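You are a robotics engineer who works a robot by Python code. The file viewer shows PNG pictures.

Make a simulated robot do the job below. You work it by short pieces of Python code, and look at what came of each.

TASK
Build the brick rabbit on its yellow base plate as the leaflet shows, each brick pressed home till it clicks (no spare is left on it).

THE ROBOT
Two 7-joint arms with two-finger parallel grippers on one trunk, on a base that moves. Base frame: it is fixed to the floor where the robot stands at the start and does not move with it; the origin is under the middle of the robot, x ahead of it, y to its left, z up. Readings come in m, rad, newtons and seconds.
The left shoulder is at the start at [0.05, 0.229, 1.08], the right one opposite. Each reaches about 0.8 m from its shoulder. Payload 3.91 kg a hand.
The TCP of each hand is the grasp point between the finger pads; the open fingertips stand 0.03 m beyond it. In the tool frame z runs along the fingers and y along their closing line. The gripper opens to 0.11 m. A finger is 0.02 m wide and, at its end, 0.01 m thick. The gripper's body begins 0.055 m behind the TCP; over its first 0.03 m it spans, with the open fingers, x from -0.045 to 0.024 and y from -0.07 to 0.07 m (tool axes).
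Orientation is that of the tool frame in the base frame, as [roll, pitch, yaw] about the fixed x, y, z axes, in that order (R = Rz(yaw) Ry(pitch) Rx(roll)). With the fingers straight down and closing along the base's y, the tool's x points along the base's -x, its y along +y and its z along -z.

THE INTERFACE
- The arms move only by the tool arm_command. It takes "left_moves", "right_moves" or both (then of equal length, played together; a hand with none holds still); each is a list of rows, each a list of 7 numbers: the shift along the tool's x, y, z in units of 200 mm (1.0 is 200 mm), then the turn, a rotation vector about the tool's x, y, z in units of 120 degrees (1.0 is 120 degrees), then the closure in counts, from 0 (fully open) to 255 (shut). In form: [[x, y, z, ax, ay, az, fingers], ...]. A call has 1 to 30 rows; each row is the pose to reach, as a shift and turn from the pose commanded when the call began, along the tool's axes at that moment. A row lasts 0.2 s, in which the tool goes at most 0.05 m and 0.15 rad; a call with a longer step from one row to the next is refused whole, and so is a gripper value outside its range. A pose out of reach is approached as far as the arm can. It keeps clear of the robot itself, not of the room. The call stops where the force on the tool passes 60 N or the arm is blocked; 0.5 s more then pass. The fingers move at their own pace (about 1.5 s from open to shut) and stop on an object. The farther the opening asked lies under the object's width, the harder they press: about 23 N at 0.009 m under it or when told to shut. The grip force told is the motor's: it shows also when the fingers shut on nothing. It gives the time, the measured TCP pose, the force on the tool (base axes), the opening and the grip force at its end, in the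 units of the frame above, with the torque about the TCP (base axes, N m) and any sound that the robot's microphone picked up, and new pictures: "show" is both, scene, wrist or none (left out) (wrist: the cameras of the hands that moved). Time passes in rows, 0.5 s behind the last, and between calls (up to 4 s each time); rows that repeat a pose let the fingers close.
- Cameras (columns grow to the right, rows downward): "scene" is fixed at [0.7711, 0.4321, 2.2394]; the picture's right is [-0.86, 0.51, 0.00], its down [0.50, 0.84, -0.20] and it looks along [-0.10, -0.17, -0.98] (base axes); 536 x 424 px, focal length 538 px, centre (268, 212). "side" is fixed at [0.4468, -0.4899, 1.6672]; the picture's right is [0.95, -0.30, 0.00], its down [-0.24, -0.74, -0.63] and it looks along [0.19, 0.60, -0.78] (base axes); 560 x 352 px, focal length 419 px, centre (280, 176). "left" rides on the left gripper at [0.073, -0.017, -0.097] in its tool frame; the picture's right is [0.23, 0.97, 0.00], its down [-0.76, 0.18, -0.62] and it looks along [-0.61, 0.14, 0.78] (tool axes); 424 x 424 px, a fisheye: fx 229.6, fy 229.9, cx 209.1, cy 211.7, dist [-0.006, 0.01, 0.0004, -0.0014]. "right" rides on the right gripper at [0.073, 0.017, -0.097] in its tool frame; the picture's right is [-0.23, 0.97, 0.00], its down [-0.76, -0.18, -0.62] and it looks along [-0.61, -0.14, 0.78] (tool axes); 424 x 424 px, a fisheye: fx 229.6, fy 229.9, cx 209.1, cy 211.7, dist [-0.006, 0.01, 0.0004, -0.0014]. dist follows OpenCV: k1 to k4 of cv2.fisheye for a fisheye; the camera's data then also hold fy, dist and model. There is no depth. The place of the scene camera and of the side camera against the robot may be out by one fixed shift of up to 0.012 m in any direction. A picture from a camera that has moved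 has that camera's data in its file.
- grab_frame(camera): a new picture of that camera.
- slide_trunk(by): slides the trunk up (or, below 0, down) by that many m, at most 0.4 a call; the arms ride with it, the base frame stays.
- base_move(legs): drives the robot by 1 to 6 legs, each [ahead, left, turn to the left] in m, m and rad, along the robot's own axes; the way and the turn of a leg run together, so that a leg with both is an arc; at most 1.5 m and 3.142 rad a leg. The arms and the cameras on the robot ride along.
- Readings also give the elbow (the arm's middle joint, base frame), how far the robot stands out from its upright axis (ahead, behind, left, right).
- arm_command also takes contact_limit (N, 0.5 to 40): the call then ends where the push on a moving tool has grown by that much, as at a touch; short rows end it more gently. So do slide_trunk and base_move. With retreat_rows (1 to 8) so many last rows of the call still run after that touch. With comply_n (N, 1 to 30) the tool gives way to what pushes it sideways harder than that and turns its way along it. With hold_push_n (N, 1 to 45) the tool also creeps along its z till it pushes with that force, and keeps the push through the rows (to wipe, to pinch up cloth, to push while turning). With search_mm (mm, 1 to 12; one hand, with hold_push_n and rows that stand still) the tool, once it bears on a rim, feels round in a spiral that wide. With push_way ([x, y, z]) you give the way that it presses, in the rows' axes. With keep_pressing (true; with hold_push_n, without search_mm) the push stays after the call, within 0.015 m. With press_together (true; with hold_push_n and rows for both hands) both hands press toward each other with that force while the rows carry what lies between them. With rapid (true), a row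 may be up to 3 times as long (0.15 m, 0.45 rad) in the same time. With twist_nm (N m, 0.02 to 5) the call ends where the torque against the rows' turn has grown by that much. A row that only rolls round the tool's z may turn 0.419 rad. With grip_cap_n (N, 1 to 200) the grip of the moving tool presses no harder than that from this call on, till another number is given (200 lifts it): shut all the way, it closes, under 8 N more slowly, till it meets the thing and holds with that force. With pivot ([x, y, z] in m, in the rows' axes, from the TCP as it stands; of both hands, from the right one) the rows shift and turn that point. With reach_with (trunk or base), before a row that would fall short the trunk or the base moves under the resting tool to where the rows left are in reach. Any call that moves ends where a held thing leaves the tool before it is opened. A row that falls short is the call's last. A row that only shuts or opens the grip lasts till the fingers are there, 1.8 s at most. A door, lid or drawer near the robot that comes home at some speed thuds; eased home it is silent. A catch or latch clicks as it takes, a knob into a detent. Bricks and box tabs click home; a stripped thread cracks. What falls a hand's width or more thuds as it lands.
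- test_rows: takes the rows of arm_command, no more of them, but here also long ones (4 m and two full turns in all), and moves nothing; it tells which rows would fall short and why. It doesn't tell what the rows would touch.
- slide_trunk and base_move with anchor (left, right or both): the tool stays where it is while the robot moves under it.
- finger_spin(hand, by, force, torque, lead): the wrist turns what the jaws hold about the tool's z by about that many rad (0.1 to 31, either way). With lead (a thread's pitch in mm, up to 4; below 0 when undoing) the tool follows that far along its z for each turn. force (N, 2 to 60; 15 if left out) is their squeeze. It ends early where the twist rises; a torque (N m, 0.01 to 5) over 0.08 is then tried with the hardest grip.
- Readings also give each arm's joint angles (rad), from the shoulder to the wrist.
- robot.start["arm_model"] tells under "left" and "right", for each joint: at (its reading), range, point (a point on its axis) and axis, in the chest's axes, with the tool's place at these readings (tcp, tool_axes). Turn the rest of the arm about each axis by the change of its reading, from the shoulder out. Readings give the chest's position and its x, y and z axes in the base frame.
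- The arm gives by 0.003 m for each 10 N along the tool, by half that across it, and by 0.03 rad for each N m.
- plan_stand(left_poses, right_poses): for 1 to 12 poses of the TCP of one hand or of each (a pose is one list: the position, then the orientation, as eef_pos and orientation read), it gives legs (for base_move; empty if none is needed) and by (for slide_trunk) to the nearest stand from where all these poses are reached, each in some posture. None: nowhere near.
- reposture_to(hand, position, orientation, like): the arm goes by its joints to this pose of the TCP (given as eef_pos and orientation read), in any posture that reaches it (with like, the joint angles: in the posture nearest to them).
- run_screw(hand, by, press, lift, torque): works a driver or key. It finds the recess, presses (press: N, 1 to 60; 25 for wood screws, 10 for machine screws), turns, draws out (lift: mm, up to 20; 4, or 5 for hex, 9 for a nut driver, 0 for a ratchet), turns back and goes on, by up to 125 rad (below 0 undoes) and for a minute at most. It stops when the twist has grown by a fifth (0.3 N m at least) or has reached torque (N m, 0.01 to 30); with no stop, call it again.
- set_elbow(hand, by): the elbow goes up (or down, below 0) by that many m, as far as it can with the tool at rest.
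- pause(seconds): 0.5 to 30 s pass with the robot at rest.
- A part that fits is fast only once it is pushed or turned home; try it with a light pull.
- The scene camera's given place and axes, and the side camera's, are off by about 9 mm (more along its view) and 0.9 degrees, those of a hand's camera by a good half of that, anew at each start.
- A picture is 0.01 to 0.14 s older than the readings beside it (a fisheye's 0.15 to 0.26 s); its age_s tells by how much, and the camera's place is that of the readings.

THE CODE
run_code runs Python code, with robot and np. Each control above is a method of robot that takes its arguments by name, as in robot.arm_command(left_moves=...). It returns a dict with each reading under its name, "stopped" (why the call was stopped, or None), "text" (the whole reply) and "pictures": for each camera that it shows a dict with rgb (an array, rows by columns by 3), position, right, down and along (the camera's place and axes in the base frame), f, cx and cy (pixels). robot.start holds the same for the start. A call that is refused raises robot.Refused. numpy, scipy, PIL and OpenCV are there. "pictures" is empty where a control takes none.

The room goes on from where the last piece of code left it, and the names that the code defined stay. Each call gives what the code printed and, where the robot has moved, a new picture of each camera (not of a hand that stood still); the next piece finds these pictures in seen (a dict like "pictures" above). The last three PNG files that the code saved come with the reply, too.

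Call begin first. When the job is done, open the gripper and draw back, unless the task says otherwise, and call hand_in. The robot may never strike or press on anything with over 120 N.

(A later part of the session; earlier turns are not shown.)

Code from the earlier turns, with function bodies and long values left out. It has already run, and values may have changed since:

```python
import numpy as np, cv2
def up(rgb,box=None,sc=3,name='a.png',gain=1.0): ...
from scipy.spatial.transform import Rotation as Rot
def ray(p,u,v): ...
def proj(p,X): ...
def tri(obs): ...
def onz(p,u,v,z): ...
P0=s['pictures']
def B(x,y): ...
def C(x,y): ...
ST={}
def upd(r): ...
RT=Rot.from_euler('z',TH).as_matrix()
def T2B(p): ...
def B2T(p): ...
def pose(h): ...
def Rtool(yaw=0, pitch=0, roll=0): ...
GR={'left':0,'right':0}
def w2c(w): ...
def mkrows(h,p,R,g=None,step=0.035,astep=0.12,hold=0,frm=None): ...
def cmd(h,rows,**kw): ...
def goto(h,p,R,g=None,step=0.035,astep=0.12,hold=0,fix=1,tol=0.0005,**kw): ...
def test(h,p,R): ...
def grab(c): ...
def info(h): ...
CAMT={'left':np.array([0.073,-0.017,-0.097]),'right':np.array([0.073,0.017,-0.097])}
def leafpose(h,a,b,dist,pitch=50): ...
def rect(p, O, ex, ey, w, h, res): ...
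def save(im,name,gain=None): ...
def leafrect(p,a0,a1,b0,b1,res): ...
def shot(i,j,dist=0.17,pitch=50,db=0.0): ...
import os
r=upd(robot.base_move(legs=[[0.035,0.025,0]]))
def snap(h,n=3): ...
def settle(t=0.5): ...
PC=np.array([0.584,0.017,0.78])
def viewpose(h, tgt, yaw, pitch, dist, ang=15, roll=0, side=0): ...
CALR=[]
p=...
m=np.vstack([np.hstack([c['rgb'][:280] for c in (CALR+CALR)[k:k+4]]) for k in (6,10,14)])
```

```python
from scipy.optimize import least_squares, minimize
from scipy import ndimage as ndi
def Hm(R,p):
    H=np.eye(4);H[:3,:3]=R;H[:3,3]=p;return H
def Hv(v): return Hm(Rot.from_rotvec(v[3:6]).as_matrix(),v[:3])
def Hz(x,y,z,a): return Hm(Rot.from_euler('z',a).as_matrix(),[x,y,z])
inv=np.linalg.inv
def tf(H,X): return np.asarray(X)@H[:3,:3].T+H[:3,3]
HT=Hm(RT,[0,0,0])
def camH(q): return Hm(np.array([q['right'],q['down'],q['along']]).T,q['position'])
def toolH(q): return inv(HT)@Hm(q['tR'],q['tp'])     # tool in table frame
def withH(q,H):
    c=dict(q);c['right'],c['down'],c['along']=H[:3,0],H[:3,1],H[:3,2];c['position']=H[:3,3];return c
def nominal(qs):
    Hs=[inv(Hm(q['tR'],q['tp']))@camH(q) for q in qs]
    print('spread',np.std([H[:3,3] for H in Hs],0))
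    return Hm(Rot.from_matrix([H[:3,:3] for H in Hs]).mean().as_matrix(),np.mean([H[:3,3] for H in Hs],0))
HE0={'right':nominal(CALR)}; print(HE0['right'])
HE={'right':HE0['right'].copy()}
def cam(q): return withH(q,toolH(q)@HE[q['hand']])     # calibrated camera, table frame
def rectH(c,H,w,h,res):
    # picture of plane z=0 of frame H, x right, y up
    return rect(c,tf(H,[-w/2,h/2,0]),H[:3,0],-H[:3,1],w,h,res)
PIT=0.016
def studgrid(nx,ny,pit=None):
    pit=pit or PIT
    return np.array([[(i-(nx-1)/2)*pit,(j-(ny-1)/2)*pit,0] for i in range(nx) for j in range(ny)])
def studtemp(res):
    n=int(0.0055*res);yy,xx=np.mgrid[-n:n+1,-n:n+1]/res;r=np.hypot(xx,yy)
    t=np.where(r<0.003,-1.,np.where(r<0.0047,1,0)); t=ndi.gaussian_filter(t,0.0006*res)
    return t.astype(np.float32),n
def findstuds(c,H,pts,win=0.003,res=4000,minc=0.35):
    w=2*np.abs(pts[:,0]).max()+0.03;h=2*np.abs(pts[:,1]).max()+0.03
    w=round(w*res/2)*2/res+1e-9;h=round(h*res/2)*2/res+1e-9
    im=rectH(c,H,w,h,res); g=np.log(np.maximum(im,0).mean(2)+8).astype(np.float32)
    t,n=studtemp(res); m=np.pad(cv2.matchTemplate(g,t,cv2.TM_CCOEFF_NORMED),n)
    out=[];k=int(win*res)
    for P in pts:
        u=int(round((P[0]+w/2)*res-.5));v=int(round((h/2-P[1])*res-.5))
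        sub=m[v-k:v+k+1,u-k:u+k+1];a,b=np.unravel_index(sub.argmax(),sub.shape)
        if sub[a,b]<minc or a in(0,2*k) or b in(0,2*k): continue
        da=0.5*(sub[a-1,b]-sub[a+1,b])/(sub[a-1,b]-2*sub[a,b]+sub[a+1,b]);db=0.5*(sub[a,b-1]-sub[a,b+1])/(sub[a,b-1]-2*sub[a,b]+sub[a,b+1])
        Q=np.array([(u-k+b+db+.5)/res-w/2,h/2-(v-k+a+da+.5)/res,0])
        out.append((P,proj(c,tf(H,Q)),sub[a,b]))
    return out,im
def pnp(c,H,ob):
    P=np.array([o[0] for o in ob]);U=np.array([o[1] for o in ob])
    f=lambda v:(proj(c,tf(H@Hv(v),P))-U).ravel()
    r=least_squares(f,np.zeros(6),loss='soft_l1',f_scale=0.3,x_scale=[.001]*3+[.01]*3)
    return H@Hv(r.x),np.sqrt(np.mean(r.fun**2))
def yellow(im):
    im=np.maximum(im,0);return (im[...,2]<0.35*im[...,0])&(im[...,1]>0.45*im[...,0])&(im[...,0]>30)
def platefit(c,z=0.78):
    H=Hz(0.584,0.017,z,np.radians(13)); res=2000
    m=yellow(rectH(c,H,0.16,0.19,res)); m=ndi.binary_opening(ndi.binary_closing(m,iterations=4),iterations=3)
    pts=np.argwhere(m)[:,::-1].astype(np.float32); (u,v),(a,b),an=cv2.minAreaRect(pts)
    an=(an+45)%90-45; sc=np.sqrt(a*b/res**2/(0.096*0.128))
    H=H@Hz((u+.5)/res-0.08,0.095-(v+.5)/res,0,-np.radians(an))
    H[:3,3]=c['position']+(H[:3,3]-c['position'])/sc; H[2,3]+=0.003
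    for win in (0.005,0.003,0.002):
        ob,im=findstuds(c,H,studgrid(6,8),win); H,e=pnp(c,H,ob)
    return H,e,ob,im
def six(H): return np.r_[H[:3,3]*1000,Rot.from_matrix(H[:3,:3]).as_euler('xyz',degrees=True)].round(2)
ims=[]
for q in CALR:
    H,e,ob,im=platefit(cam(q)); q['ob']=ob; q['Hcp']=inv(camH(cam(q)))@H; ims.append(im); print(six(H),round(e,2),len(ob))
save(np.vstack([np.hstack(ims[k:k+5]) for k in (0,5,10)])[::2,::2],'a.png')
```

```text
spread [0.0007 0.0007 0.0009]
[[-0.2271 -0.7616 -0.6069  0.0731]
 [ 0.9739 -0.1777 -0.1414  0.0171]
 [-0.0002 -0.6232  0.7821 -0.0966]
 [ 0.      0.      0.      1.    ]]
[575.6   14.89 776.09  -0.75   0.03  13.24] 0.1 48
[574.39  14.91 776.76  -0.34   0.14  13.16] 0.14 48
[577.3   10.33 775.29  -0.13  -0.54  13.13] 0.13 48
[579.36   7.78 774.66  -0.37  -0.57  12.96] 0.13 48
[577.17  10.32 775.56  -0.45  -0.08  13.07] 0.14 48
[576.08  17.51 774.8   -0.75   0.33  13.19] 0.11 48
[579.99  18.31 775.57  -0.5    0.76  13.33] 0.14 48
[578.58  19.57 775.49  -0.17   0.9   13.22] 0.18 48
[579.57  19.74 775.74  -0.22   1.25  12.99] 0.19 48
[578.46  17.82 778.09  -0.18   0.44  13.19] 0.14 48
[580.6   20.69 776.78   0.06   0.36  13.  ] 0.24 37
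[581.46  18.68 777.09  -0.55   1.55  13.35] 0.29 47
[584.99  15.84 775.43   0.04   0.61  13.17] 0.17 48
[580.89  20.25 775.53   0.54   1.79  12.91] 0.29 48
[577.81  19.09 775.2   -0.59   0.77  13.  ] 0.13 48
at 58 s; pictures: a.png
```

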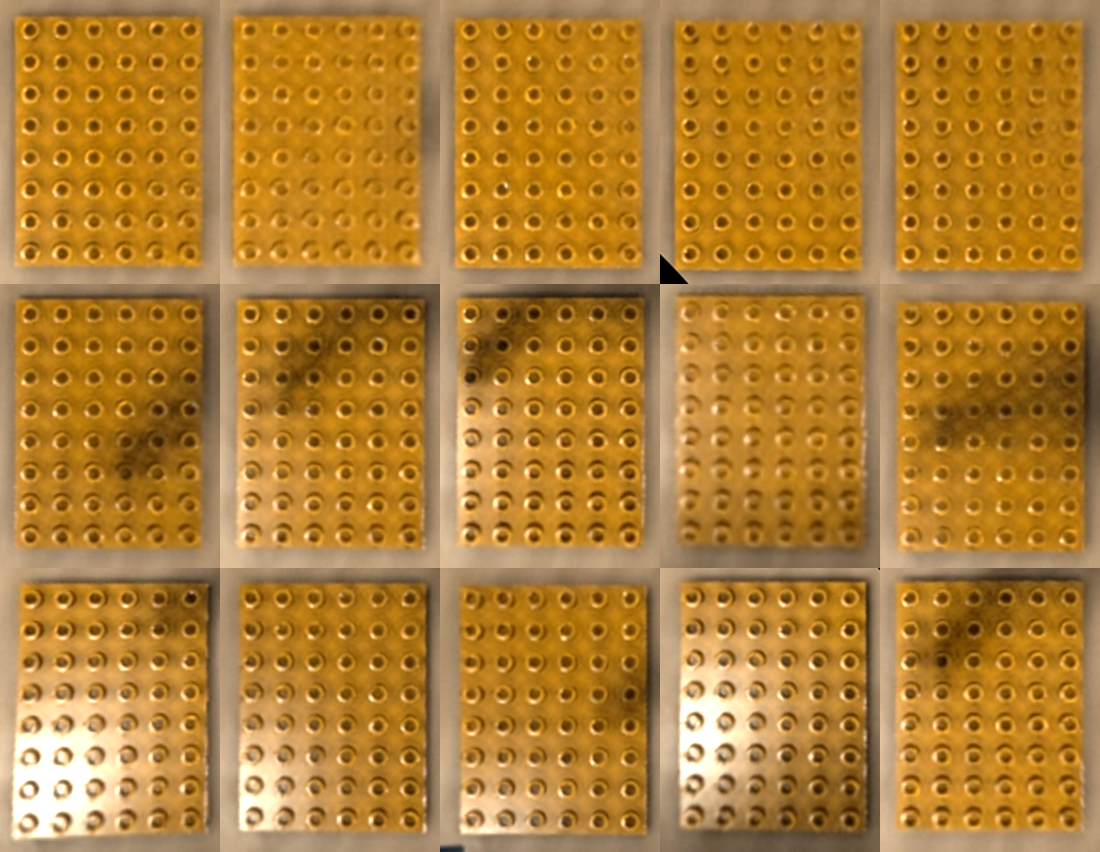

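```python
def calib(qs,h,src,freepit=False,Hp0=None,fixplate=False):
    Hp0=Hz(0.58,0.015,0.776,np.radians(13.1)) if Hp0 is None else Hp0
    T=[toolH(q) if src=='tool' else inv(HT)@camH(q)@inv(HE0[h]) for q in qs]
    Ps=[np.array([o[0] for o in q['ob']]) for q in qs];Us=[np.array([o[1] for o in q['ob']]) for q in qs]
    def f(v):
        he=HE0[h]@Hv(v[:6]);Hp=Hp0@Hz(*v[6:10]);sc=1+v[10]
        return np.concatenate([(proj(withH(q,t@he),tf(Hp,P*sc))-U).ravel() for q,t,P,U in zip(qs,T,Ps,Us)]+[[v[10]*(0 if freepit else 1e5)],v[6:10]*(1e6 if fixplate else 0)])
    r=least_squares(f,np.zeros(11),loss='soft_l1',f_scale=0.5,x_scale=0.001)
    he=HE0[h]@Hv(r.x[:6]);Hp=Hp0@Hz(*r.x[6:10])
    print(src,'rms',np.sqrt(np.mean(r.fun**2)).round(3),'dHE',six(Hv(r.x[:6])),'plate',six(Hp),'pitch',16*(1+r.x[10]))
    return he,Hp,T
for src in('tool','cam'):
    for fp in(True,False): he,Hp,T=calib(CALR,'right',src,fp)
    for q,t in zip(CALR,T): print(six(inv(Hp)@t@he@q['Hcp']))
```

```text
tool rms 0.622 dHE [ 1.55  2.41  3.21  0.1  -0.68  1.31] plate [580.03  14.46 770.67   0.     0.    11.74] pitch 16.327722966916024
tool rms 0.665 dHE [ 1.6   0.24  6.52 -0.08 -0.59  1.25] plate [580.15  14.62 770.92   0.     0.    11.84] pitch 16.000002699392724
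[ 0.65  1.01  0.3  -0.49 -0.17  0.06]
[-0.64  0.37  1.06 -0.09 -0.05 -0.02]
[ 0.23 -0.4  -0.48  0.19 -0.5  -0.05]
[ 0.15 -0.72  0.35  0.09 -0.11 -0.1 ]
[ 0.21 -0.1   0.18 -0.26  0.28 -0.09]
[ 0.4   0.44 -0.93 -0.64  0.02  0.01]
[ 1.41 -1.26 -0.23 -0.64  0.47  0.15]
[-0.41  0.32 -0.24 -0.31  0.6   0.04]
[-0.1   0.12  0.1  -0.35  0.96 -0.2 ]
[-0.47  0.27  1.06 -0.31  0.57 -0.02]
[ 0.69  0.86  1.12 -0.49  0.07 -0.07]
[-0.87 -0.22  1.33 -0.86  1.43  0.16]
[ 0.01 -0.45 -0.32 -0.25  0.73 -0.02]
[-0.56 -0.26  1.19  0.08  1.33 -0.15]
[ 0.07  0.22 -0.51 -0.63  0.45 -0.17]
cam rms 0.531 dHE [-0.55 -1.76  8.19 -0.31  0.15  0.89] plate [579.87  14.59 770.24   0.     0.    12.54] pitch 15.922222684605627
cam rms 0.532 dHE [-0.54 -1.34  7.45 -0.28  0.13  0.88] plate [579.85  14.56 770.13   0.     0.    12.54] pitch 15.99999931785432
[ 0.15 -0.01 -1.51 -0.29 -0.52 -0.01]
[-0.26  0.7  -0.09  0.03 -0.46 -0.04]
[ 0.47 -0.13  0.2   0.64 -0.64 -0.09]
[ 0.54 -0.18 -1.84  0.37 -0.14 -0.04]
[ 0.56  0.2  -0.42  0.12 -0.26 -0.07]
[-0.36  0.09 -1.14 -0.63 -0.35  0.04]
[ 0.86  0.64 -1.01 -0.94  0.21  0.07]
[ 0.57 -0.15 -0.06 -0.61  0.26 -0.02]
[-0.25 -0.52 -0.8  -0.51  0.71 -0.14]
[-0.54  0.55 -0.81 -0.51  0.11 -0.02]
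[ 0.41  0.45  1.17 -0.54 -0.18  0.09]
[-0.63 -0.29  0.14 -1.2   1.39  0.14]
[-0.48  0.08  0.92 -0.58  1.1   0.11]
[ 0.57 -0.5   0.48 -0.12  1.34 -0.11]
[-0.16 -0.24 -1.02 -0.83  0.06 -0.05]
at 58 s; pictures: none, as the robot has not moved
```

```python
HE['right']=he
def addviews(h,L,lst):
    for yaw,pitch,dist,ang,roll,side in lst:
        p,R=viewpose(h,PC,yaw,pitch,dist,ang,roll,side)
        if B2T(p)[2]<0.85 or B2T(p)[0]>0.70: print('skip',B2T(p)); continue
        t=test(h,p,R)
        if not t.startswith('every'): print(yaw,pitch,t[:100]); continue
        goto(h,p,R,fix=0); settle()
        q=snap(h)
        try:
            H,e,ob,im=platefit(cam(q),0.772); q['ob']=ob; q['Hcp']=inv(camH(cam(q)))@H; print(B2T(p),six(H),round(e,2),len(ob))
            if e<0.25 and len(ob)>35: L.append(q)
        except Exception as ex: print('fail',ex)
addviews('right',CALR,[(-20,0,0.22,5,0,0.35),(-20,0,0.22,5,0,-0.4),(0,0,0.22,8,0,-0.45),(0,0,0.22,8,0,0.3),(0,0,0.23,30,0,-0.1),(0,0,0.22,3,0,-0.1),(0,25,0.22,3,0,-0.1),(0,-25,0.23,25,0,-0.1),(0,0,0.22,15,-22,-0.1),(0,0,0.22,15,25,-0.1)])
goto('right',T2B([0.67,-0.03,0.86]),Rtool(0,0),g=255); 
goto('right',T2B([0.67,-0.03,0.815]),Rtool(0,0),g=255,hold=3)
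info('right')
r=cmd('right',mkrows('right',T2B([0.67,-0.03,0.775]),Rtool(0,0),step=0.0015),contact_limit=3); print(r['text'])
settle(1); info('right')
```

```text
[ 0.6049 -0.086   0.8899] [580.31  14.68 768.69   0.15  -0.6   12.45] 0.07 45
[0.658  0.0589 0.8865] [580.05  13.68 769.98   0.39   0.34  12.45] 0.21 48
0 0 right hand would fall short: row 2, 3 (row 2: joint 2 at its end (1 is at the shoulder); short by 0.
[ 0.6277 -0.0632  0.8917] [579.72  15.24 769.76   0.36  -0.32  12.58] 0.08 48
[0.5426 0.0229 0.8812] [579.95  13.89 769.62   0.13  -0.28  12.56] 0.15 48
[0.6455 0.0219 0.9016] [580.28  14.55 768.92  -0.52  -0.6   12.48] 0.12 48
[0.5884 0.0219 0.9162] [581.42  14.69 769.5    0.03  -0.46  12.63] 0.07 47
[0.6092 0.0229 0.8901] [580.13  13.94 770.3   -0.63  -0.03  12.53] 0.17 48
0 0 right hand would fall short: row 2, 3, 4 (row 2: joint 2 at its end (1 is at the shoulder); short by
[ 0.6003 -0.0269  0.8858] [578.71  15.51 768.64   0.05  -0.32  12.49] 0.13 48
right T [ 0.6721 -0.0296  0.8154] z [-0.001  -0.0006 -1.    ] y [ 0.0034  1.     -0.0006] F [0.1, -0.6, -0.6] w 0.0 gf 17.6 elb [ 0.5387 -0.2932  1.045 ] q [1.478, -0.065, -1.681, 1.105, -1.606, 1.438, -1.969]
STOPPED right stopped in row 19 (right hand): the force on the tool changed by as much as was asked; the commanded pose now lies on the row's line, as far along as the tool got
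time_s: 80.9
left_eef_pos: [0.5077, 0.4255, 1.0393]
left_orientation: [-3.141, 0.0, -2.871]
left_ft_force: [0.2, 0.2, -0.1]
left_torque: [0.0, 0.02, 0.04]
left_grip_width: 0.11
left_grasp_force: 0.0
left_joint angles: [1.674, 1.18, -1.206, 1.723, 1.689, -2.019, 0.578]
left_elbow: [0.2486, 0.4911, 1.0976]
right_eef_pos: [0.6537, 0.1541, 0.7907]
right_orientation: [-3.141, -0.001, -2.868]
right_ft_force: [-0.4, -0.6, 0.4]
right_torque: [-0.02, 0.0, -0.01]
right_grip_width: 0.0
right_grasp_force: 17.6
right_joint angles: [1.438, -0.073, -1.705, 1.082, -1.63, 1.4, -1.976]
right_elbow: [0.5983, -0.1337, 1.0324]
right joints allow a turn about the tool's z of: [5.061, -0.873]
trunk travel left (down, up): [-0.296, 0.207]
robot x, y, heading: [0.2022, -0.0469, 0.272]
stands out: [0.533, 0.295, 0.574, 0.295]
chest position: [0.2038, -0.0496, 1.0768]
chest axes: [[0.9639, 0.2662, 0.0001], [-0.2662, 0.9639, 0.0], [-0.0001, 0.0, 1.0]]
stopped in row 19 (right hand): the force on the tool changed by as much as was asked; the commanded pose now lies on the row's line, as far along as the tool got
right T [ 0.6711 -0.0292  0.7907] z [-0.001  -0.0006 -1.    ] y [ 0.0014  1.     -0.0006] F [-0.4, -0.4, 0.0] w 0.0 gf 17.8 elb [ 0.5395 -0.2911  1.0324] q [1.438, -0.073, -1.705, 1.082, -1.63, 1.4, -1.977]
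at 82 s; pictures: scene, right, side
```

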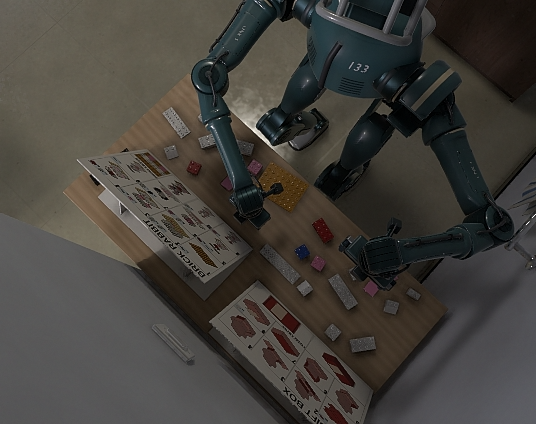

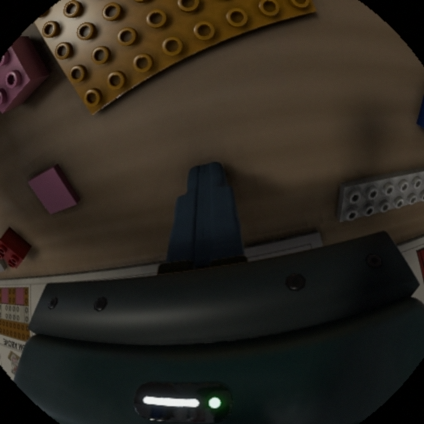

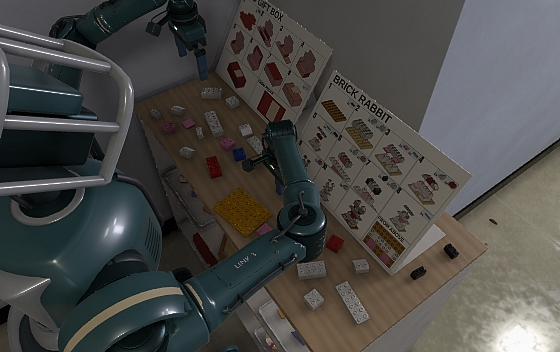

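```python
def rel(h,d=(0,0,0),rv=(0,0,0),g=None,step=0.02,astep=0.1,hold=0,**kw):
    # shift d (m) and turn rv (rad) in tool axes from the commanded pose
    d=np.array(d,float);rv=np.array(rv,float)
    n=int(max(1,np.ceil(np.linalg.norm(d)/step-1e-9),np.ceil(np.linalg.norm(rv)/astep)))
    g=GR[h] if g is None else g
    rows=[[float(x) for x in list(d*(i/n)/0.2)+list(rv*(i/n)/(2*np.pi/3))+[g]] for i in range(1,n+1)]
    return cmd(h,rows+[rows[-1]]*hold,**kw)
for k in range(6):
    rel('right',(0,0,0.0005),hold=3); print(B2T(ST['right_eef_pos']),ST['right_ft_force'])
    if ST['right_ft_force'][2]>5: break
QCL={'right':snap('right')}
rel('right',(0,0,-0.06))
def calib2(qs,h,zfix=None,Hp0=None,fixplate=False):
    Hp0=Hz(0.58,0.0146,0.7705,np.radians(12.5)) if Hp0 is None else Hp0
    T=[toolavg(q) for q in qs]
    Ps=[np.array([o[0] for o in q['ob']]) for q in qs];Us=[np.array([o[1] for o in q['ob']]) for q in qs]
    n=len(qs)
    def f(v):
        he=HE0[h]@Hv(v[:6]);Hp=Hp0@Hz(*v[6:10]);d=v[10:].reshape(n,6)
        return np.concatenate([(proj(withH(q,t@Hv(dd)@he),tf(Hp,P))-U).ravel()/0.6 for q,t,P,U,dd in zip(qs,T,Ps,Us,d)]+[(d/[.0004,.0004,.0004,.0015,.0015,.0015]).ravel(),v[6:10]*(1e5 if fixplate else 0),[0 if zfix is None else (Hp[2,3]-zfix)/0.0002]])
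    r=least_squares(f,np.zeros(10+6*n),x_scale=0.001)
    he=HE0[h]@Hv(r.x[:6]);Hp=Hp0@Hz(*r.x[6:10]);d=r.x[10:].reshape(n,6)
    sd=np.sqrt(np.diag(np.linalg.inv(r.jac.T@r.jac)))[:10]
    print('dHE',six(Hv(r.x[:6])),'plate',six(Hp),'pose noise',d.std(0),'sd',sd)
    return he,Hp
def toolavg(q):
    A=toolH(q);Bq=inv(HT)@camH(q)@inv(HE0[q['hand']])
    return Hm(Rot.from_matrix([A[:3,:3],Bq[:3,:3]]).mean().as_matrix(),(A[:3,3]+Bq[:3,3])/2)
print(np.std([six(inv(toolH(q))@inv(HT)@camH(q)@inv(HE0['right'])) for q in CALR],0))
good=[q for k,q in enumerate(CALR) if k not in(10,11,13)]
for src in('tool','cam'): calib(good,'right',src)
he,Hp=calib2(good,'right'); print(he)
```

```text
[ 0.6711 -0.0291  0.7907] [0.7, 0.7, -0.2]
[ 0.6711 -0.0291  0.7907] [-0.3, -0.1, 3.6]
[ 0.6714 -0.029   0.7907] [-1.0, -1.7, 2.8]
[ 0.6713 -0.029   0.7907] [0.7, -0.8, 3.1]
[ 0.6714 -0.0289  0.7907] [-1.2, -3.2, 5.1]
[0.7487 0.5974 1.0103 0.0682 0.0706 0.0776]
tool rms 0.605 dHE [ 1.57  0.14  6.71 -0.16 -0.27  0.59] plate [580.44  14.53 771.08   0.     0.    12.54] pitch 15.999998188317303
cam rms 0.541 dHE [ 0.22 -0.22  6.83 -0.14 -0.06  0.82] plate [579.82  14.56 770.42   0.     0.    12.47] pitch 16.000000832088332
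dHE [ 0.37  1.17  7.06  0.14 -0.06  0.76] plate [580.13  14.53 770.92   0.     0.    12.54] pose noise [0.0003 0.0003 0.0002 0.0006 0.0005 0.0004] sd [0.0004 0.0005 0.0004 0.0017 0.0019 0.0021 0.0001 0.0001 0.0005 0.0023]
[[-0.2377 -0.7601 -0.6048  0.0678]
 [ 0.9713 -0.1909 -0.1419  0.0162]
 [-0.0076 -0.6212  0.7836 -0.0918]
 [ 0.      0.      0.      1.    ]]
at 87 s; pictures: scene, right, side
```

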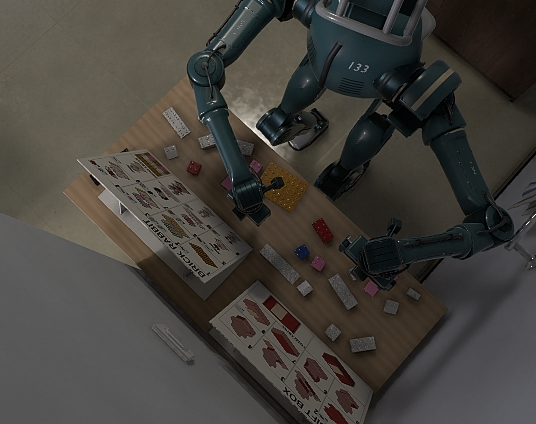

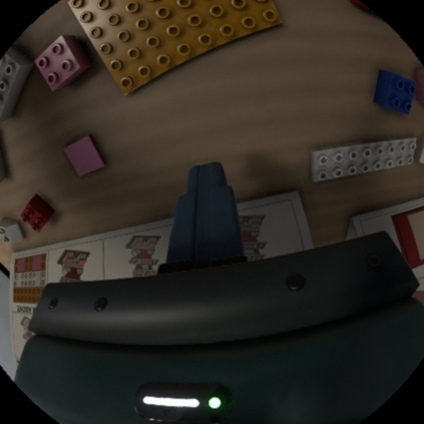

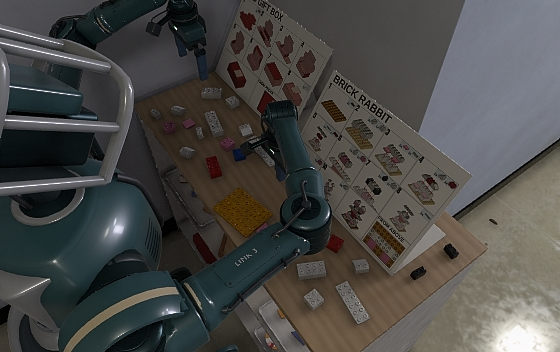

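```python
HE['right']=he; HPL=Hp.copy(); ZT=0.7603
goto('right',T2B([0.60,-0.22,0.95]),Rtool(0,0),g=0,fix=0)
goto('right',T2B([0.55,-0.30,0.97]),Rtool(0,0),g=0,fix=0)
qs=[]
for pt in([0.60,0.22,0.98],[0.60,0.15,0.95],[0.60,0.08,0.92]):
    goto('left',T2B(pt),Rtool(0,0),fix=0); settle(); qs.append(snap('left')); info('left')
HE0['left']=nominal(qs); HE0['left'][:3,3]=CAMT['left']; HE['left']=HE0['left'].copy(); print(HE0['left'])
CALL=[]
addviews('left',CALL,[(0,0,0.21,12,0,0.1),(0,0,0.22,8,0,0.45),(0,0,0.22,8,0,-0.3),(0,0,0.23,30,0,0.1),(0,0,0.22,3,0,0.1),(0,25,0.22,3,0,0.1),(0,-20,0.23,25,0,0.1),(0,0,0.22,15,-22,0.1),(0,0,0.22,15,15,0.1),
 (-40,0,0.21,15,0,0.1),(-77,0,0.21,12,0,0.1),(-77,0,0.2,22,0,0.1),(-30,0,0.21,15,0,0.1),(13,0,0.2,20,0,0.1),(55,0,0.21,15,0,0.1),(103,0,0.21,12,0,0.1),(103,0,0.2,22,0,0.1),(70,0,0.21,12,0,0.1)])
info('left')
```

```text
left T [0.6    0.2212 0.9798] z [-0.     -0.0006 -1.    ] y [ 0.0044  1.     -0.0006] F [0.6, -0.5, 0.2] w 0.11 gf 0.0 elb [0.3788 0.4001 1.0836] q [1.607, 1.164, -1.307, 1.887, 1.681, -1.848, 0.74]
left T [0.6003 0.1509 0.95  ] z [-0.002  -0.0016 -1.    ] y [-0.0056  1.     -0.0016] F [-0.1, -0.1, 0.0] w 0.11 gf 0.0 elb [0.4169 0.3792 1.078 ] q [1.553, 1.023, -1.346, 1.96, 1.644, -1.768, 0.953]
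left T [0.6015 0.08   0.9202] z [-0.001   0.0016 -1.    ] y [0.0054 1.     0.0016] F [0.1, -0.6, -0.7] w 0.11 gf 0.0 elb [0.459  0.3426 1.071 ] q [1.506, 0.838, -1.401, 1.97, 1.578, -1.703, 1.129]
spread [0.0009 0.0006 0.0007]
[[ 0.2265 -0.7617 -0.607   0.073 ]
 [ 0.974   0.1766  0.1418 -0.017 ]
 [-0.0008 -0.6234  0.7819 -0.097 ]
 [ 0.      0.      0.      1.    ]]
[0.6136 0.0131 0.8874] [551.47 -23.83 754.23  15.29 -26.76   8.16] 0.61 17
[ 0.6291 -0.0563  0.8817] [549.06 -25.03 758.66   9.89  -5.64  11.62] 0.76 23
[0.6277 0.0972 0.8917] [555.49 -34.45 744.79 -27.19  39.    -1.22] 0.52 7
[0.5426 0.0111 0.8812] [561.48 -21.76 758.85   1.72  16.88  13.11] 0.45 15
[0.6455 0.0121 0.9016] [557.25 -21.94 786.19  -7.52 -32.19  17.09] 0.64 8
[0.5884 0.0121 0.9162] [567.11 -22.6  752.46 -13.13  18.07   5.09] 0.54 6
[0.5995 0.0111 0.8919] [549.21 -27.37 773.2   -0.82  -0.3   12.22] 0.17 47
[0.6003 0.0553 0.8879] [548.68 -27.95 770.59  -0.12  -0.36  12.  ] 0.13 48
[ 0.6003 -0.0173  0.8893] [548.59 -27.4  768.97   0.06   0.05  11.96] 0.09 48
[0.596  0.0019 0.8848] [550.56 -24.27 770.52  -0.52  -0.04  12.06] 0.14 47
[ 0.5869 -0.0127  0.8874] [552.79 -23.92 769.64   2.7   -6.05  12.11] 0.63 39
[0.5808 0.0179 0.8675] [552.16 -25.52 770.17   0.     0.4   12.01] 0.19 45
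[0.5984 0.0042 0.8848] [550.34 -26.25 766.68   2.49 -10.25  12.16] 0.52 32
[0.5895 0.0153 0.87  ] [548.56 -27.22 769.36   0.62  -3.84  11.97] 1.01 35
[0.598  0.0303 0.8848] [551.54 -26.53 749.3   18.66 -20.08   7.48] 0.59 14
[0.5811 0.0467 0.8874] [552.63 -30.72 764.75   7.76  -7.94  10.21] 0.64 27
[0.5872 0.0161 0.8675] [552.33 -30.4  767.07   3.36  -9.71  10.65] 0.67 30
[0.5978 0.0434 0.8874] [549.63 -29.78 762.37  13.69  -5.59  11.1 ] 0.75 28
left T [0.5981 0.0438 0.8869] z [ 0.0005  0.003  -1.    ] y [-0.9396  0.3421  0.0006] F [0.2, -0.5, 0.2] w 0.11 gf 0.1 elb [0.4708 0.3084 1.0194] q [1.253, 0.707, -1.236, 1.957, 1.391, -1.775, 2.419]
at 131 s; pictures: scene, right, left, side
```

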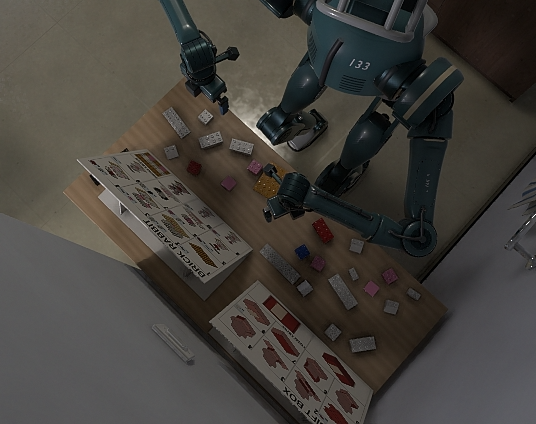

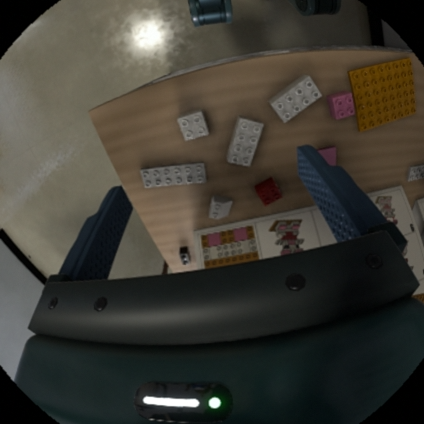

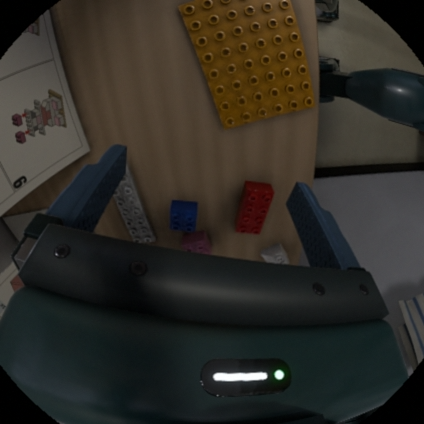

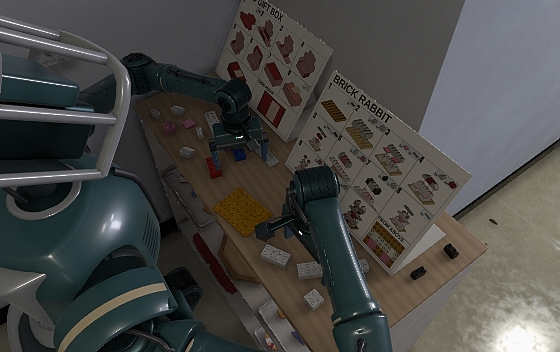

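```python
goto('left',T2B([0.58,0.15,0.98]),Rtool(20,0),fix=0)
goto('left',T2B([0.48,0.25,1.02]),Rtool(0,0),fix=0)
goto('right',T2B([0.45,-0.42,1.02]),Rtool(0,0),fix=0)
info('left');info('right')
a=grab('scene');b=grab('side')
save(np.hstack([cv2.resize(x['rgb'][60:424,50:460],None,fx=2,fy=2,interpolation=cv2.INTER_CUBIC) for x in (P0['scene'],a)]),'a.png',1.7)
save(np.hstack([cv2.resize(x['rgb'][40:352,120:490],None,fx=2.2,fy=2.2,interpolation=cv2.INTER_CUBIC) for x in (P0['side'],b)]),'b.png',1.7)
save(np.hstack([CALR[-1]['rgb'],QCL['right']['rgb']]),'c.png',1.7)
```

```text
left T [0.4783 0.2458 1.0193] z [ 0.004   0.0036 -1.    ] y [-0.0056  1.      0.0036] F [0.4, 0.5, -0.6] w 0.11 gf 0.1 elb [0.2748 0.4317 1.1018] q [1.494, 1.517, -1.026, 2.262, 1.873, -1.93, 0.808]
right T [ 0.4504 -0.4208  1.0206] z [ 0.001   0.0036 -1.    ] y [-0.0036  1.      0.0036] F [0.6, 0.0, -0.1] w 0.1099 gf 0.1 elb [ 0.2708 -0.6435  1.11  ] q [1.831, 1.489, -1.326, 2.384, -1.175, 1.888, -2.189]
at 135 s; pictures: scene, right, left, side, a.png, b.png, c.png
```

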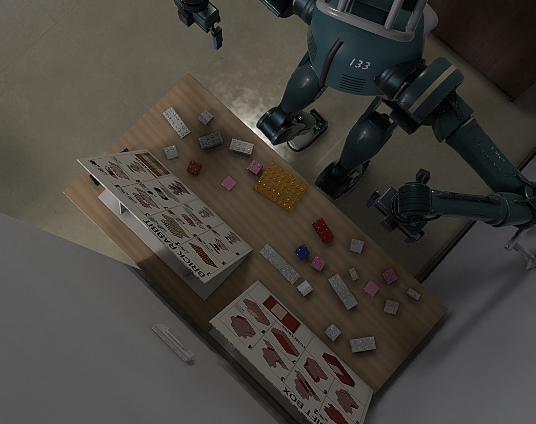

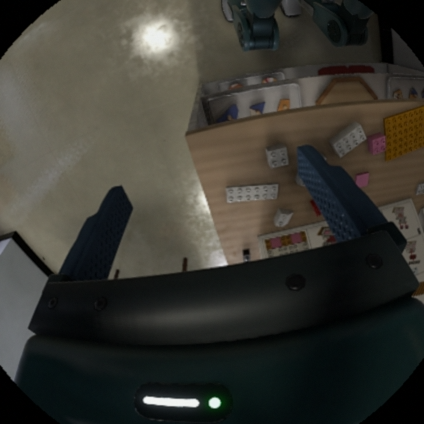

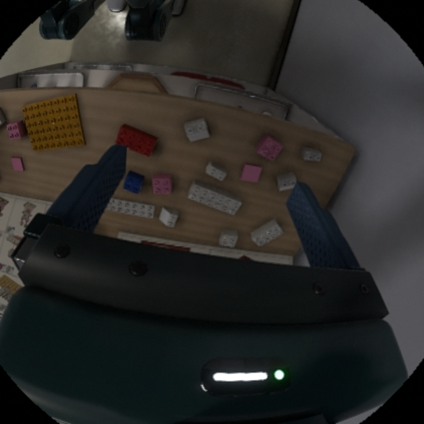

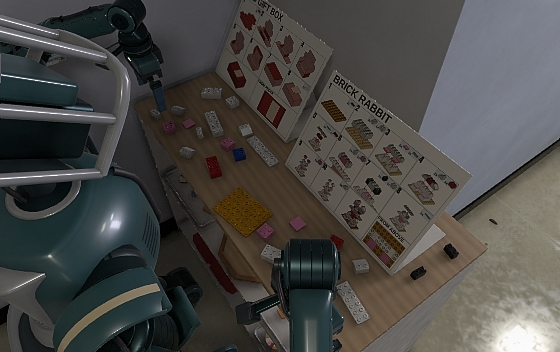

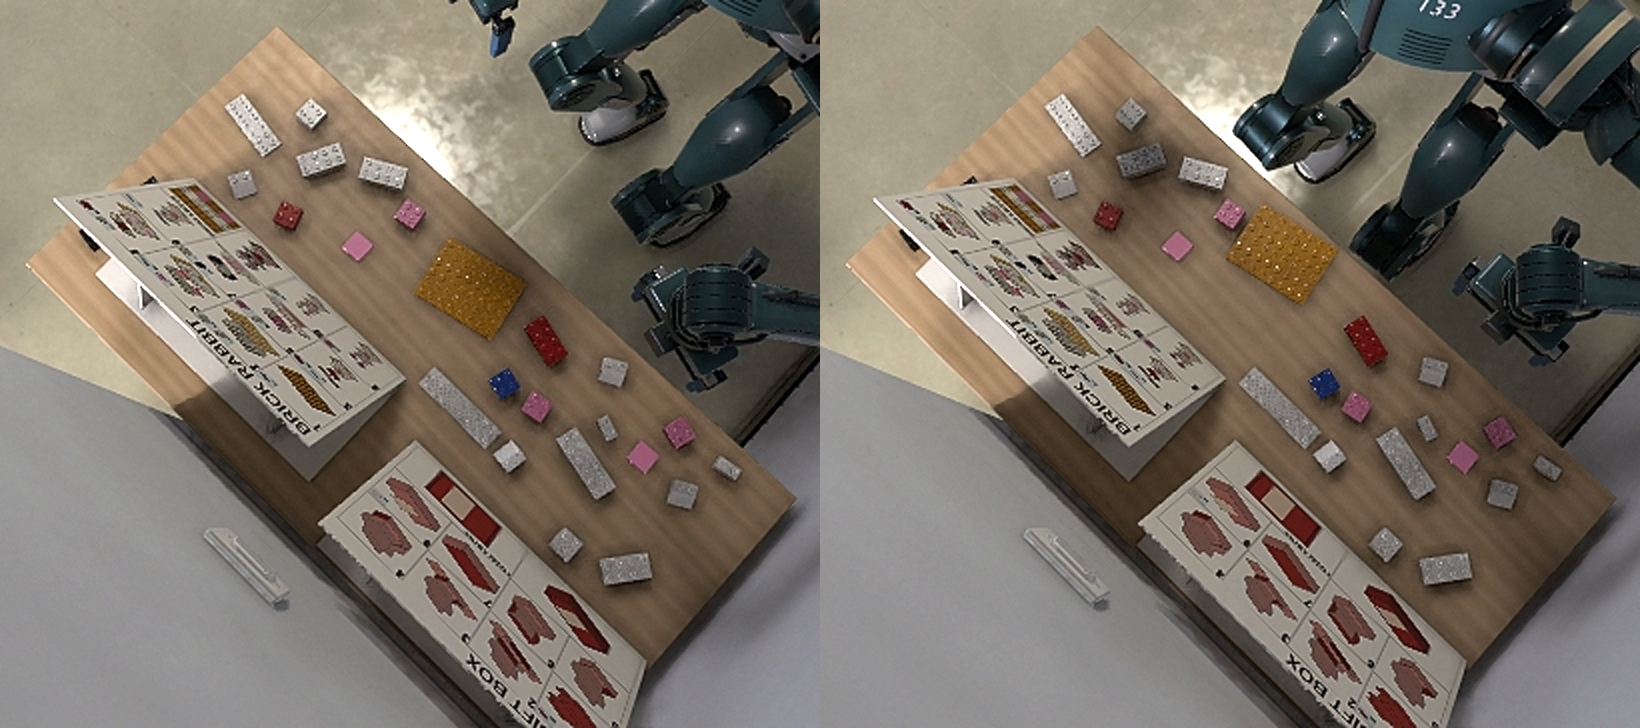

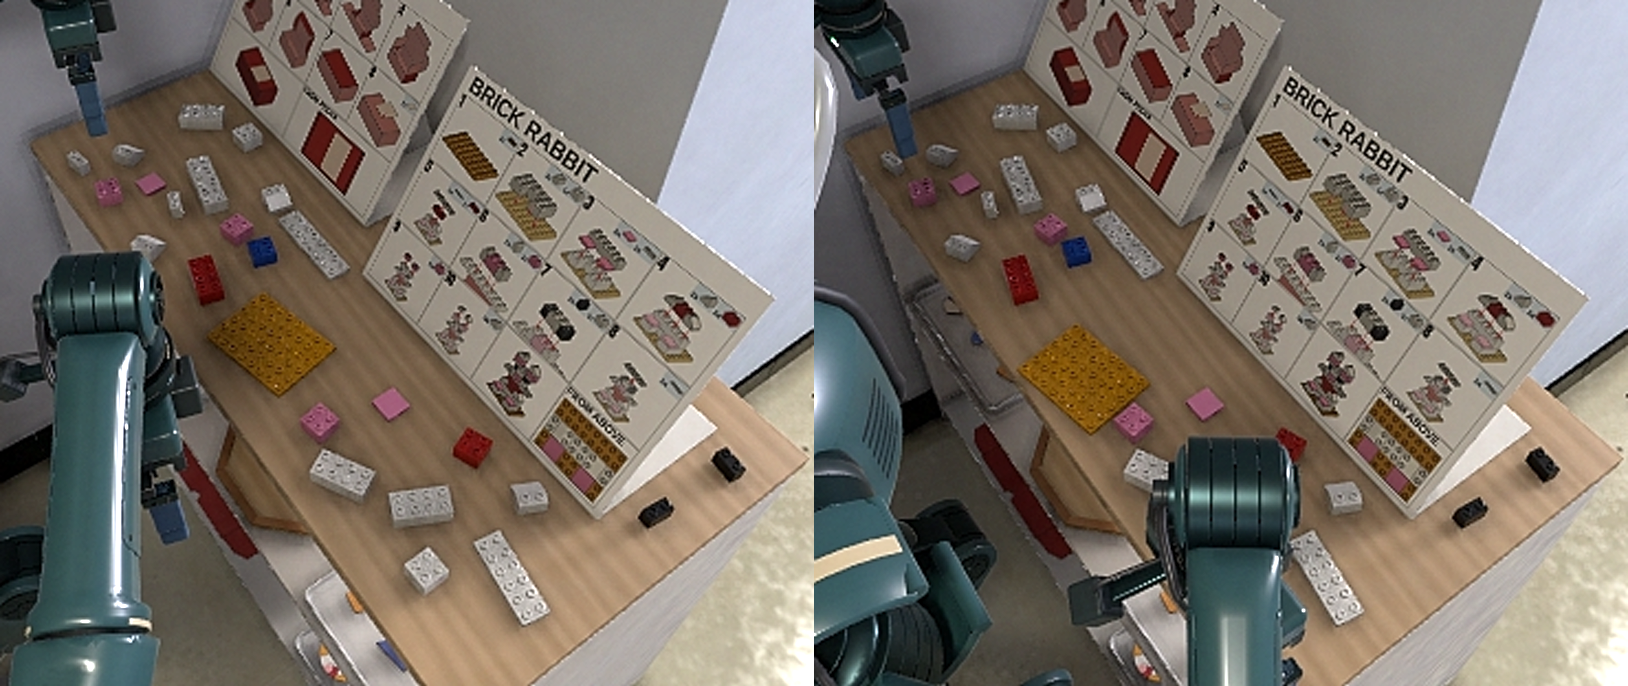

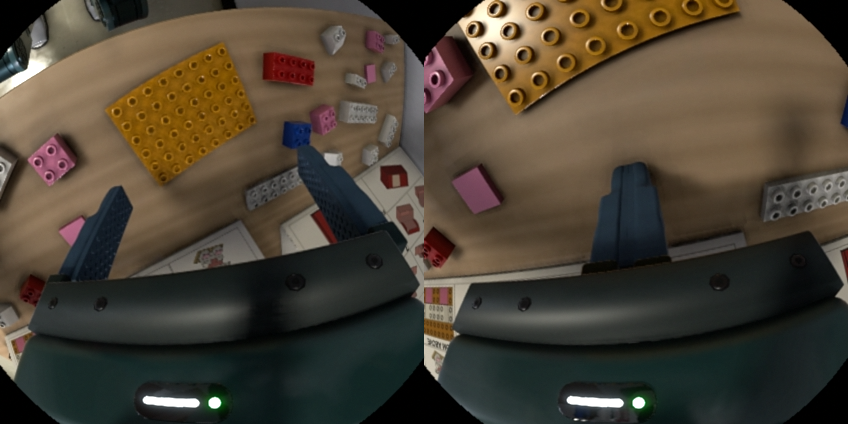

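```python
def toolH(q): 
    A=inv(HT)@Hm(q['tR'],q['tp']);Bq=inv(HT)@camH(q)@inv(HE0[q['hand']])
    return Hm(Rot.from_matrix([A[:3,:3],Bq[:3,:3]]).mean().as_matrix(),(A[:3,3]+Bq[:3,3])/2)
toolavg=toolH
def platefit(c,z=0.771,H0=None):
    H=(HPL if H0 is None else H0).copy(); H[2,3]=z; res=2000
    m=yellow(rectH(c,H,0.16,0.19,res)); m=ndi.binary_opening(ndi.binary_closing(m,iterations=4),iterations=3)
    pts=np.argwhere(m)[:,::-1].astype(np.float32); (u,v),(a,b),an=cv2.minAreaRect(pts)
    an=(an+45)%90-45
    H=H@Hz((u+.5)/res-0.08,0.095-(v+.5)/res,0,-np.radians(an))
    d=c['position']-H[:3,3]; H[:3,3]+=d/d[2]*0.005; H[2,3]=z
    for win in (0.005,0.003,0.002):
        ob,im=findstuds(c,H,studgrid(6,8),win); H,e=pnp(c,H,ob)
    return H,e,ob,im
HPL=Hz(0.55,-0.027,0.771,np.radians(12))
goto('right',T2B([0.55,-0.2,0.97]),Rtool(-30,0),fix=0)
goto('right',T2B([0.55,-0.04,0.87]),Rtool(-78,0)); settle(); q=snap('right')
H,e,ob,im=platefit(cam(q)); print(six(H),e,len(ob)); info('right')
c=cam(q); save(rectH(c,Hz(0.58,-0.02,ZT,-np.pi/2),0.36,0.26,3000),'a.png')
```

```text
[552.89 -28.28 770.66  -0.17   0.42  11.94] 0.1881686997574741 48
right T [ 0.5499 -0.0407  0.8694] z [ 0.0002  0.0021 -1.    ] y [0.9798 0.1998 0.0006] F [-0.3, 0.2, 0.0] w 0.1099 gf 0.1 elb [ 0.5434 -0.3416  1.0992] q [1.604, 0.079, -1.698, 1.7, -1.555, 1.44, -0.159]
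at 140 s; pictures: scene, right, side, a.png
```

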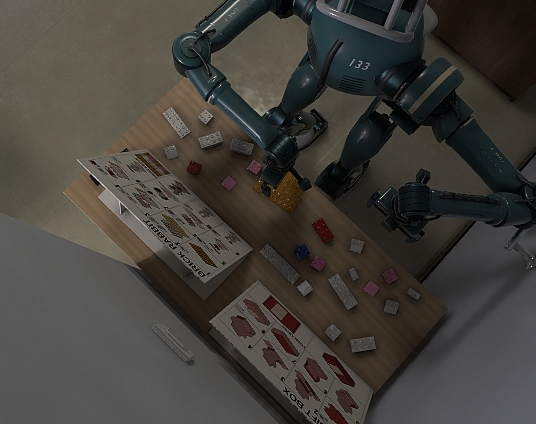

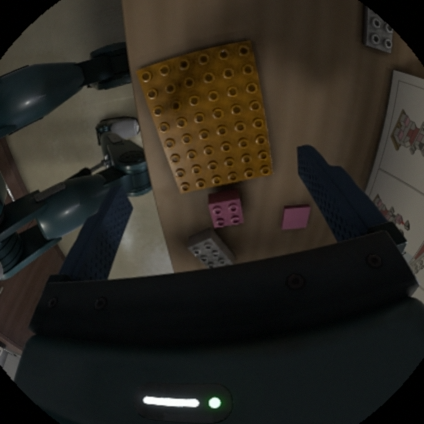

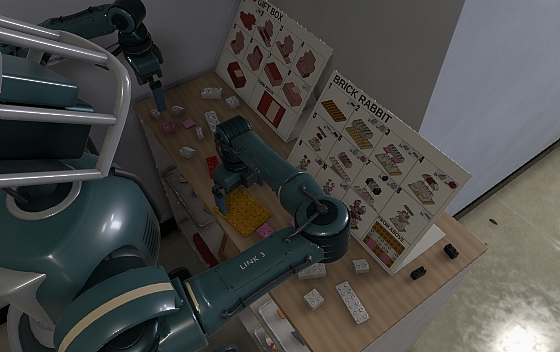

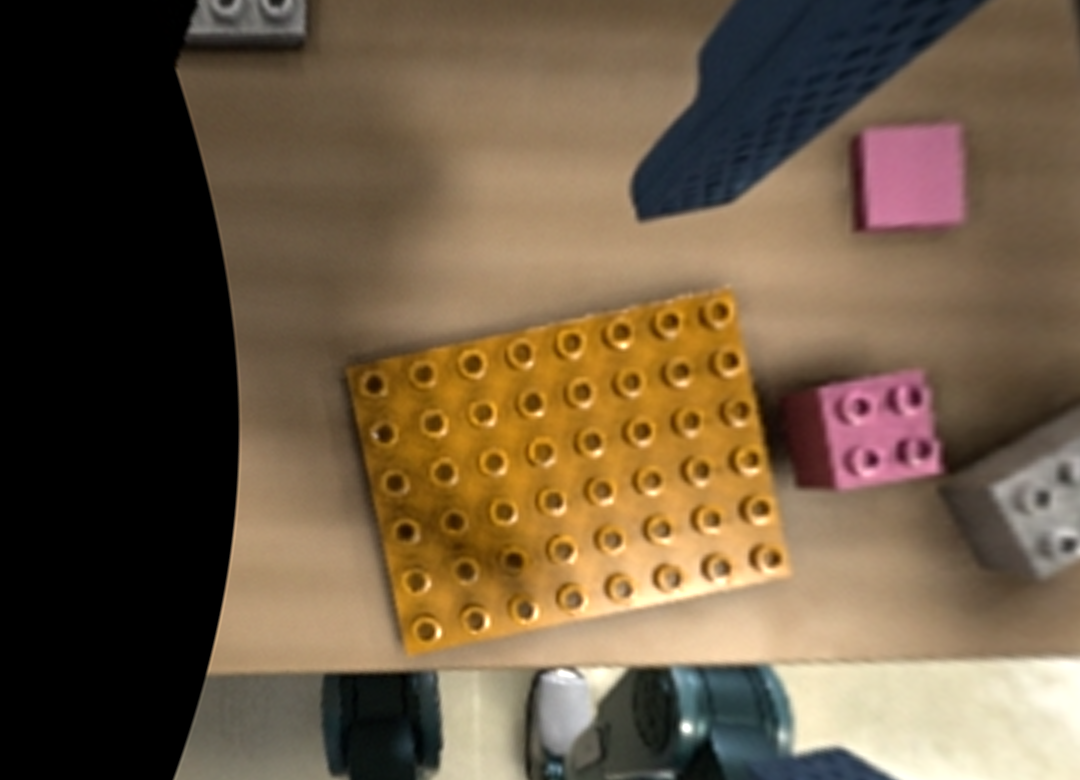

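```python
def go(h,p,yaw,pitch=0,roll=0,**kw): return goto(h,T2B(p),Rtool(yaw,pitch,roll),**kw)
def grip(h,g,n=1,**kw):
    return cmd(h,[[0,0,0,0,0,0,float(g)]]*n,**kw)
ZF=0.7905  # TCP height with fingertips on the table
go('right',[0.5529,-0.0283,0.82],-78.06,fix=2); info('right')
r=go('right',[0.5529,-0.0283,ZF+0.0015],-78.06,step=0.005,contact_limit=4,fix=0); info('right')
r=grip('right',w2c(0.085)); grip('right',w2c(0.085),2); info('right')
```

```text
right T [ 0.5535 -0.0294  0.8201] z [ 0.0006  0.0001 -1.    ] y [0.9794 0.2018 0.0006] F [1.2, 0.4, -0.1] w 0.1099 gf 0.1 elb [ 0.5423 -0.3203  1.0702] q [1.52, 0.028, -1.77, 1.623, -1.634, 1.374, -0.173]
right T [ 0.5531 -0.0293  0.7905] z [-0.0013 -0.0013 -1.    ] y [ 0.9778  0.2096 -0.0016] F [0.1, -0.7, 0.0] w 0.1099 gf 0.0 elb [ 0.5392 -0.3203  1.0571] q [1.471, 0.012, -1.812, 1.588, -1.676, 1.333, -0.187]
right T [ 0.5516 -0.0286  0.7917] z [-0.0013 -0.0013 -1.    ] y [ 0.9778  0.2096 -0.0016] F [0.7, 0.4, 0.2] w 0.0945 gf 22.8 elb [ 0.5415 -0.3206  1.0574] q [1.473, 0.012, -1.81, 1.59, -1.676, 1.335, -0.185]
at 145 s; pictures: scene, right, side
```

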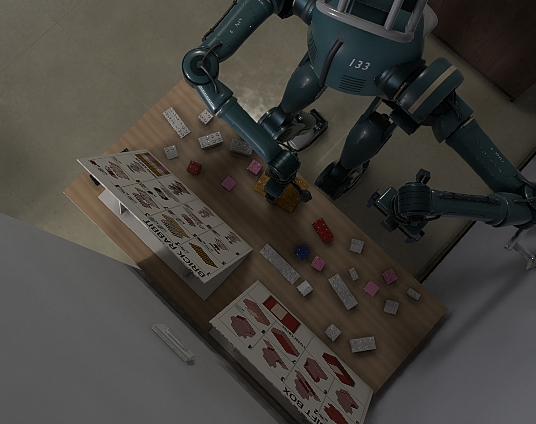

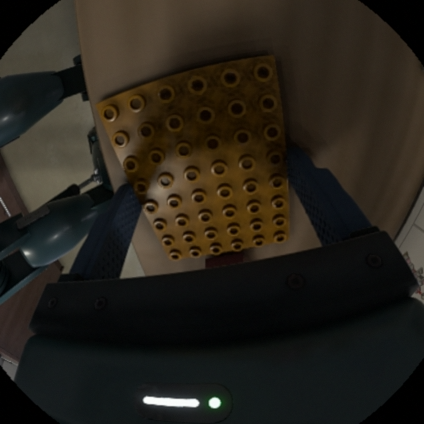

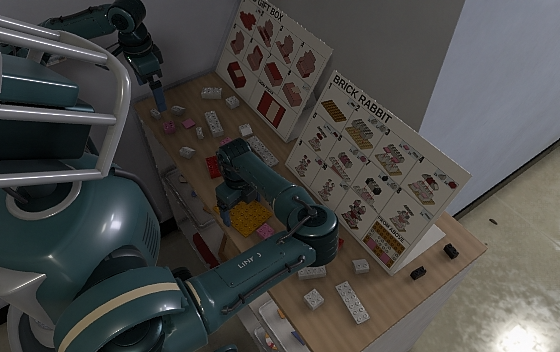

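```python
settle(); q=snap('right'); c=cam(q); H=Hz(0.5525,-0.0287,0.771,np.radians(12))
for win in(0.004,0.002):
    ob,im=findstuds(c,H,studgrid(6,8),win); H,e=pnp(c,H,ob)
print(six(H),e,len(ob),'in tool',six(inv(toolH(q))@H))
r=rel('right',(0,0,-0.005),step=0.002,contact_limit=10); info('right')
if not r['stopped']:
    go('right',[0.585,0.010,ZF+0.0065],-78,step=0.01,fix=0,contact_limit=6); info('right')
    rel('right',(0,0,0.008),step=0.001,contact_limit=2.5); info('right')
    grip('right',0); grip('right',0,2); rel('right',(0,0,-0.08)); settle()
    q=snap('right'); HPL=Hz(0.585,0.01,0.771,np.radians(12)); H,e,ob,im=platefit(cam(q)); print(six(H),e,len(ob)); info('right')
```

```text
[551.25 -28.84 770.2    0.3    0.08  11.89] 0.33105043155421837 48 in tool [  -0.11    0.04   21.24 -179.64    0.05   90.21]
right T [ 0.5537 -0.0286  0.7974] z [-0.0013 -0.0013 -1.    ] y [ 0.9778  0.2096 -0.0016] F [0.0, -0.5, -1.3] w 0.0945 gf 22.0 elb [ 0.541  -0.3205  1.059 ] q [1.48, 0.016, -1.803, 1.595, -1.667, 1.342, -0.187]
right T [0.5834 0.0089 0.7973] z [-0.0033 -0.0017 -1.    ] y [ 0.9778  0.2096 -0.0036] F [0.1, 0.4, -0.4] w 0.0945 gf 22.0 elb [ 0.5354 -0.2799  1.0521] q [1.463, -0.113, -1.78, 1.347, -1.632, 1.358, -0.309]
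STOPPED right stopped in row 7 (right hand): the force on the tool changed by as much as was asked; the commanded pose now lies on the row's line, as far along as the tool got
right T [0.5844 0.0087 0.7917] z [-0.0013 -0.0013 -1.    ] y [ 0.9778  0.2096 -0.0016] F [-0.8, -1.1, -0.2] w 0.0945 gf 22.5 elb [ 0.5371 -0.2779  1.0486] q [1.452, -0.119, -1.787, 1.335, -1.637, 1.349, -0.314]
[583.91   9.25 770.73  -0.18   0.47  11.92] 0.19907086750660405 48
right T [0.582  0.0089 0.8716] z [-0.0013 -0.0013 -1.    ] y [ 0.9778  0.2096 -0.0016] F [0.1, 0.5, 0.4] w 0.1095 gf 0.0 elb [ 0.5365 -0.2894  1.092 ] q [1.585, -0.093, -1.676, 1.405, -1.538, 1.47, -0.293]
at 154 s; pictures: scene, right, side
```

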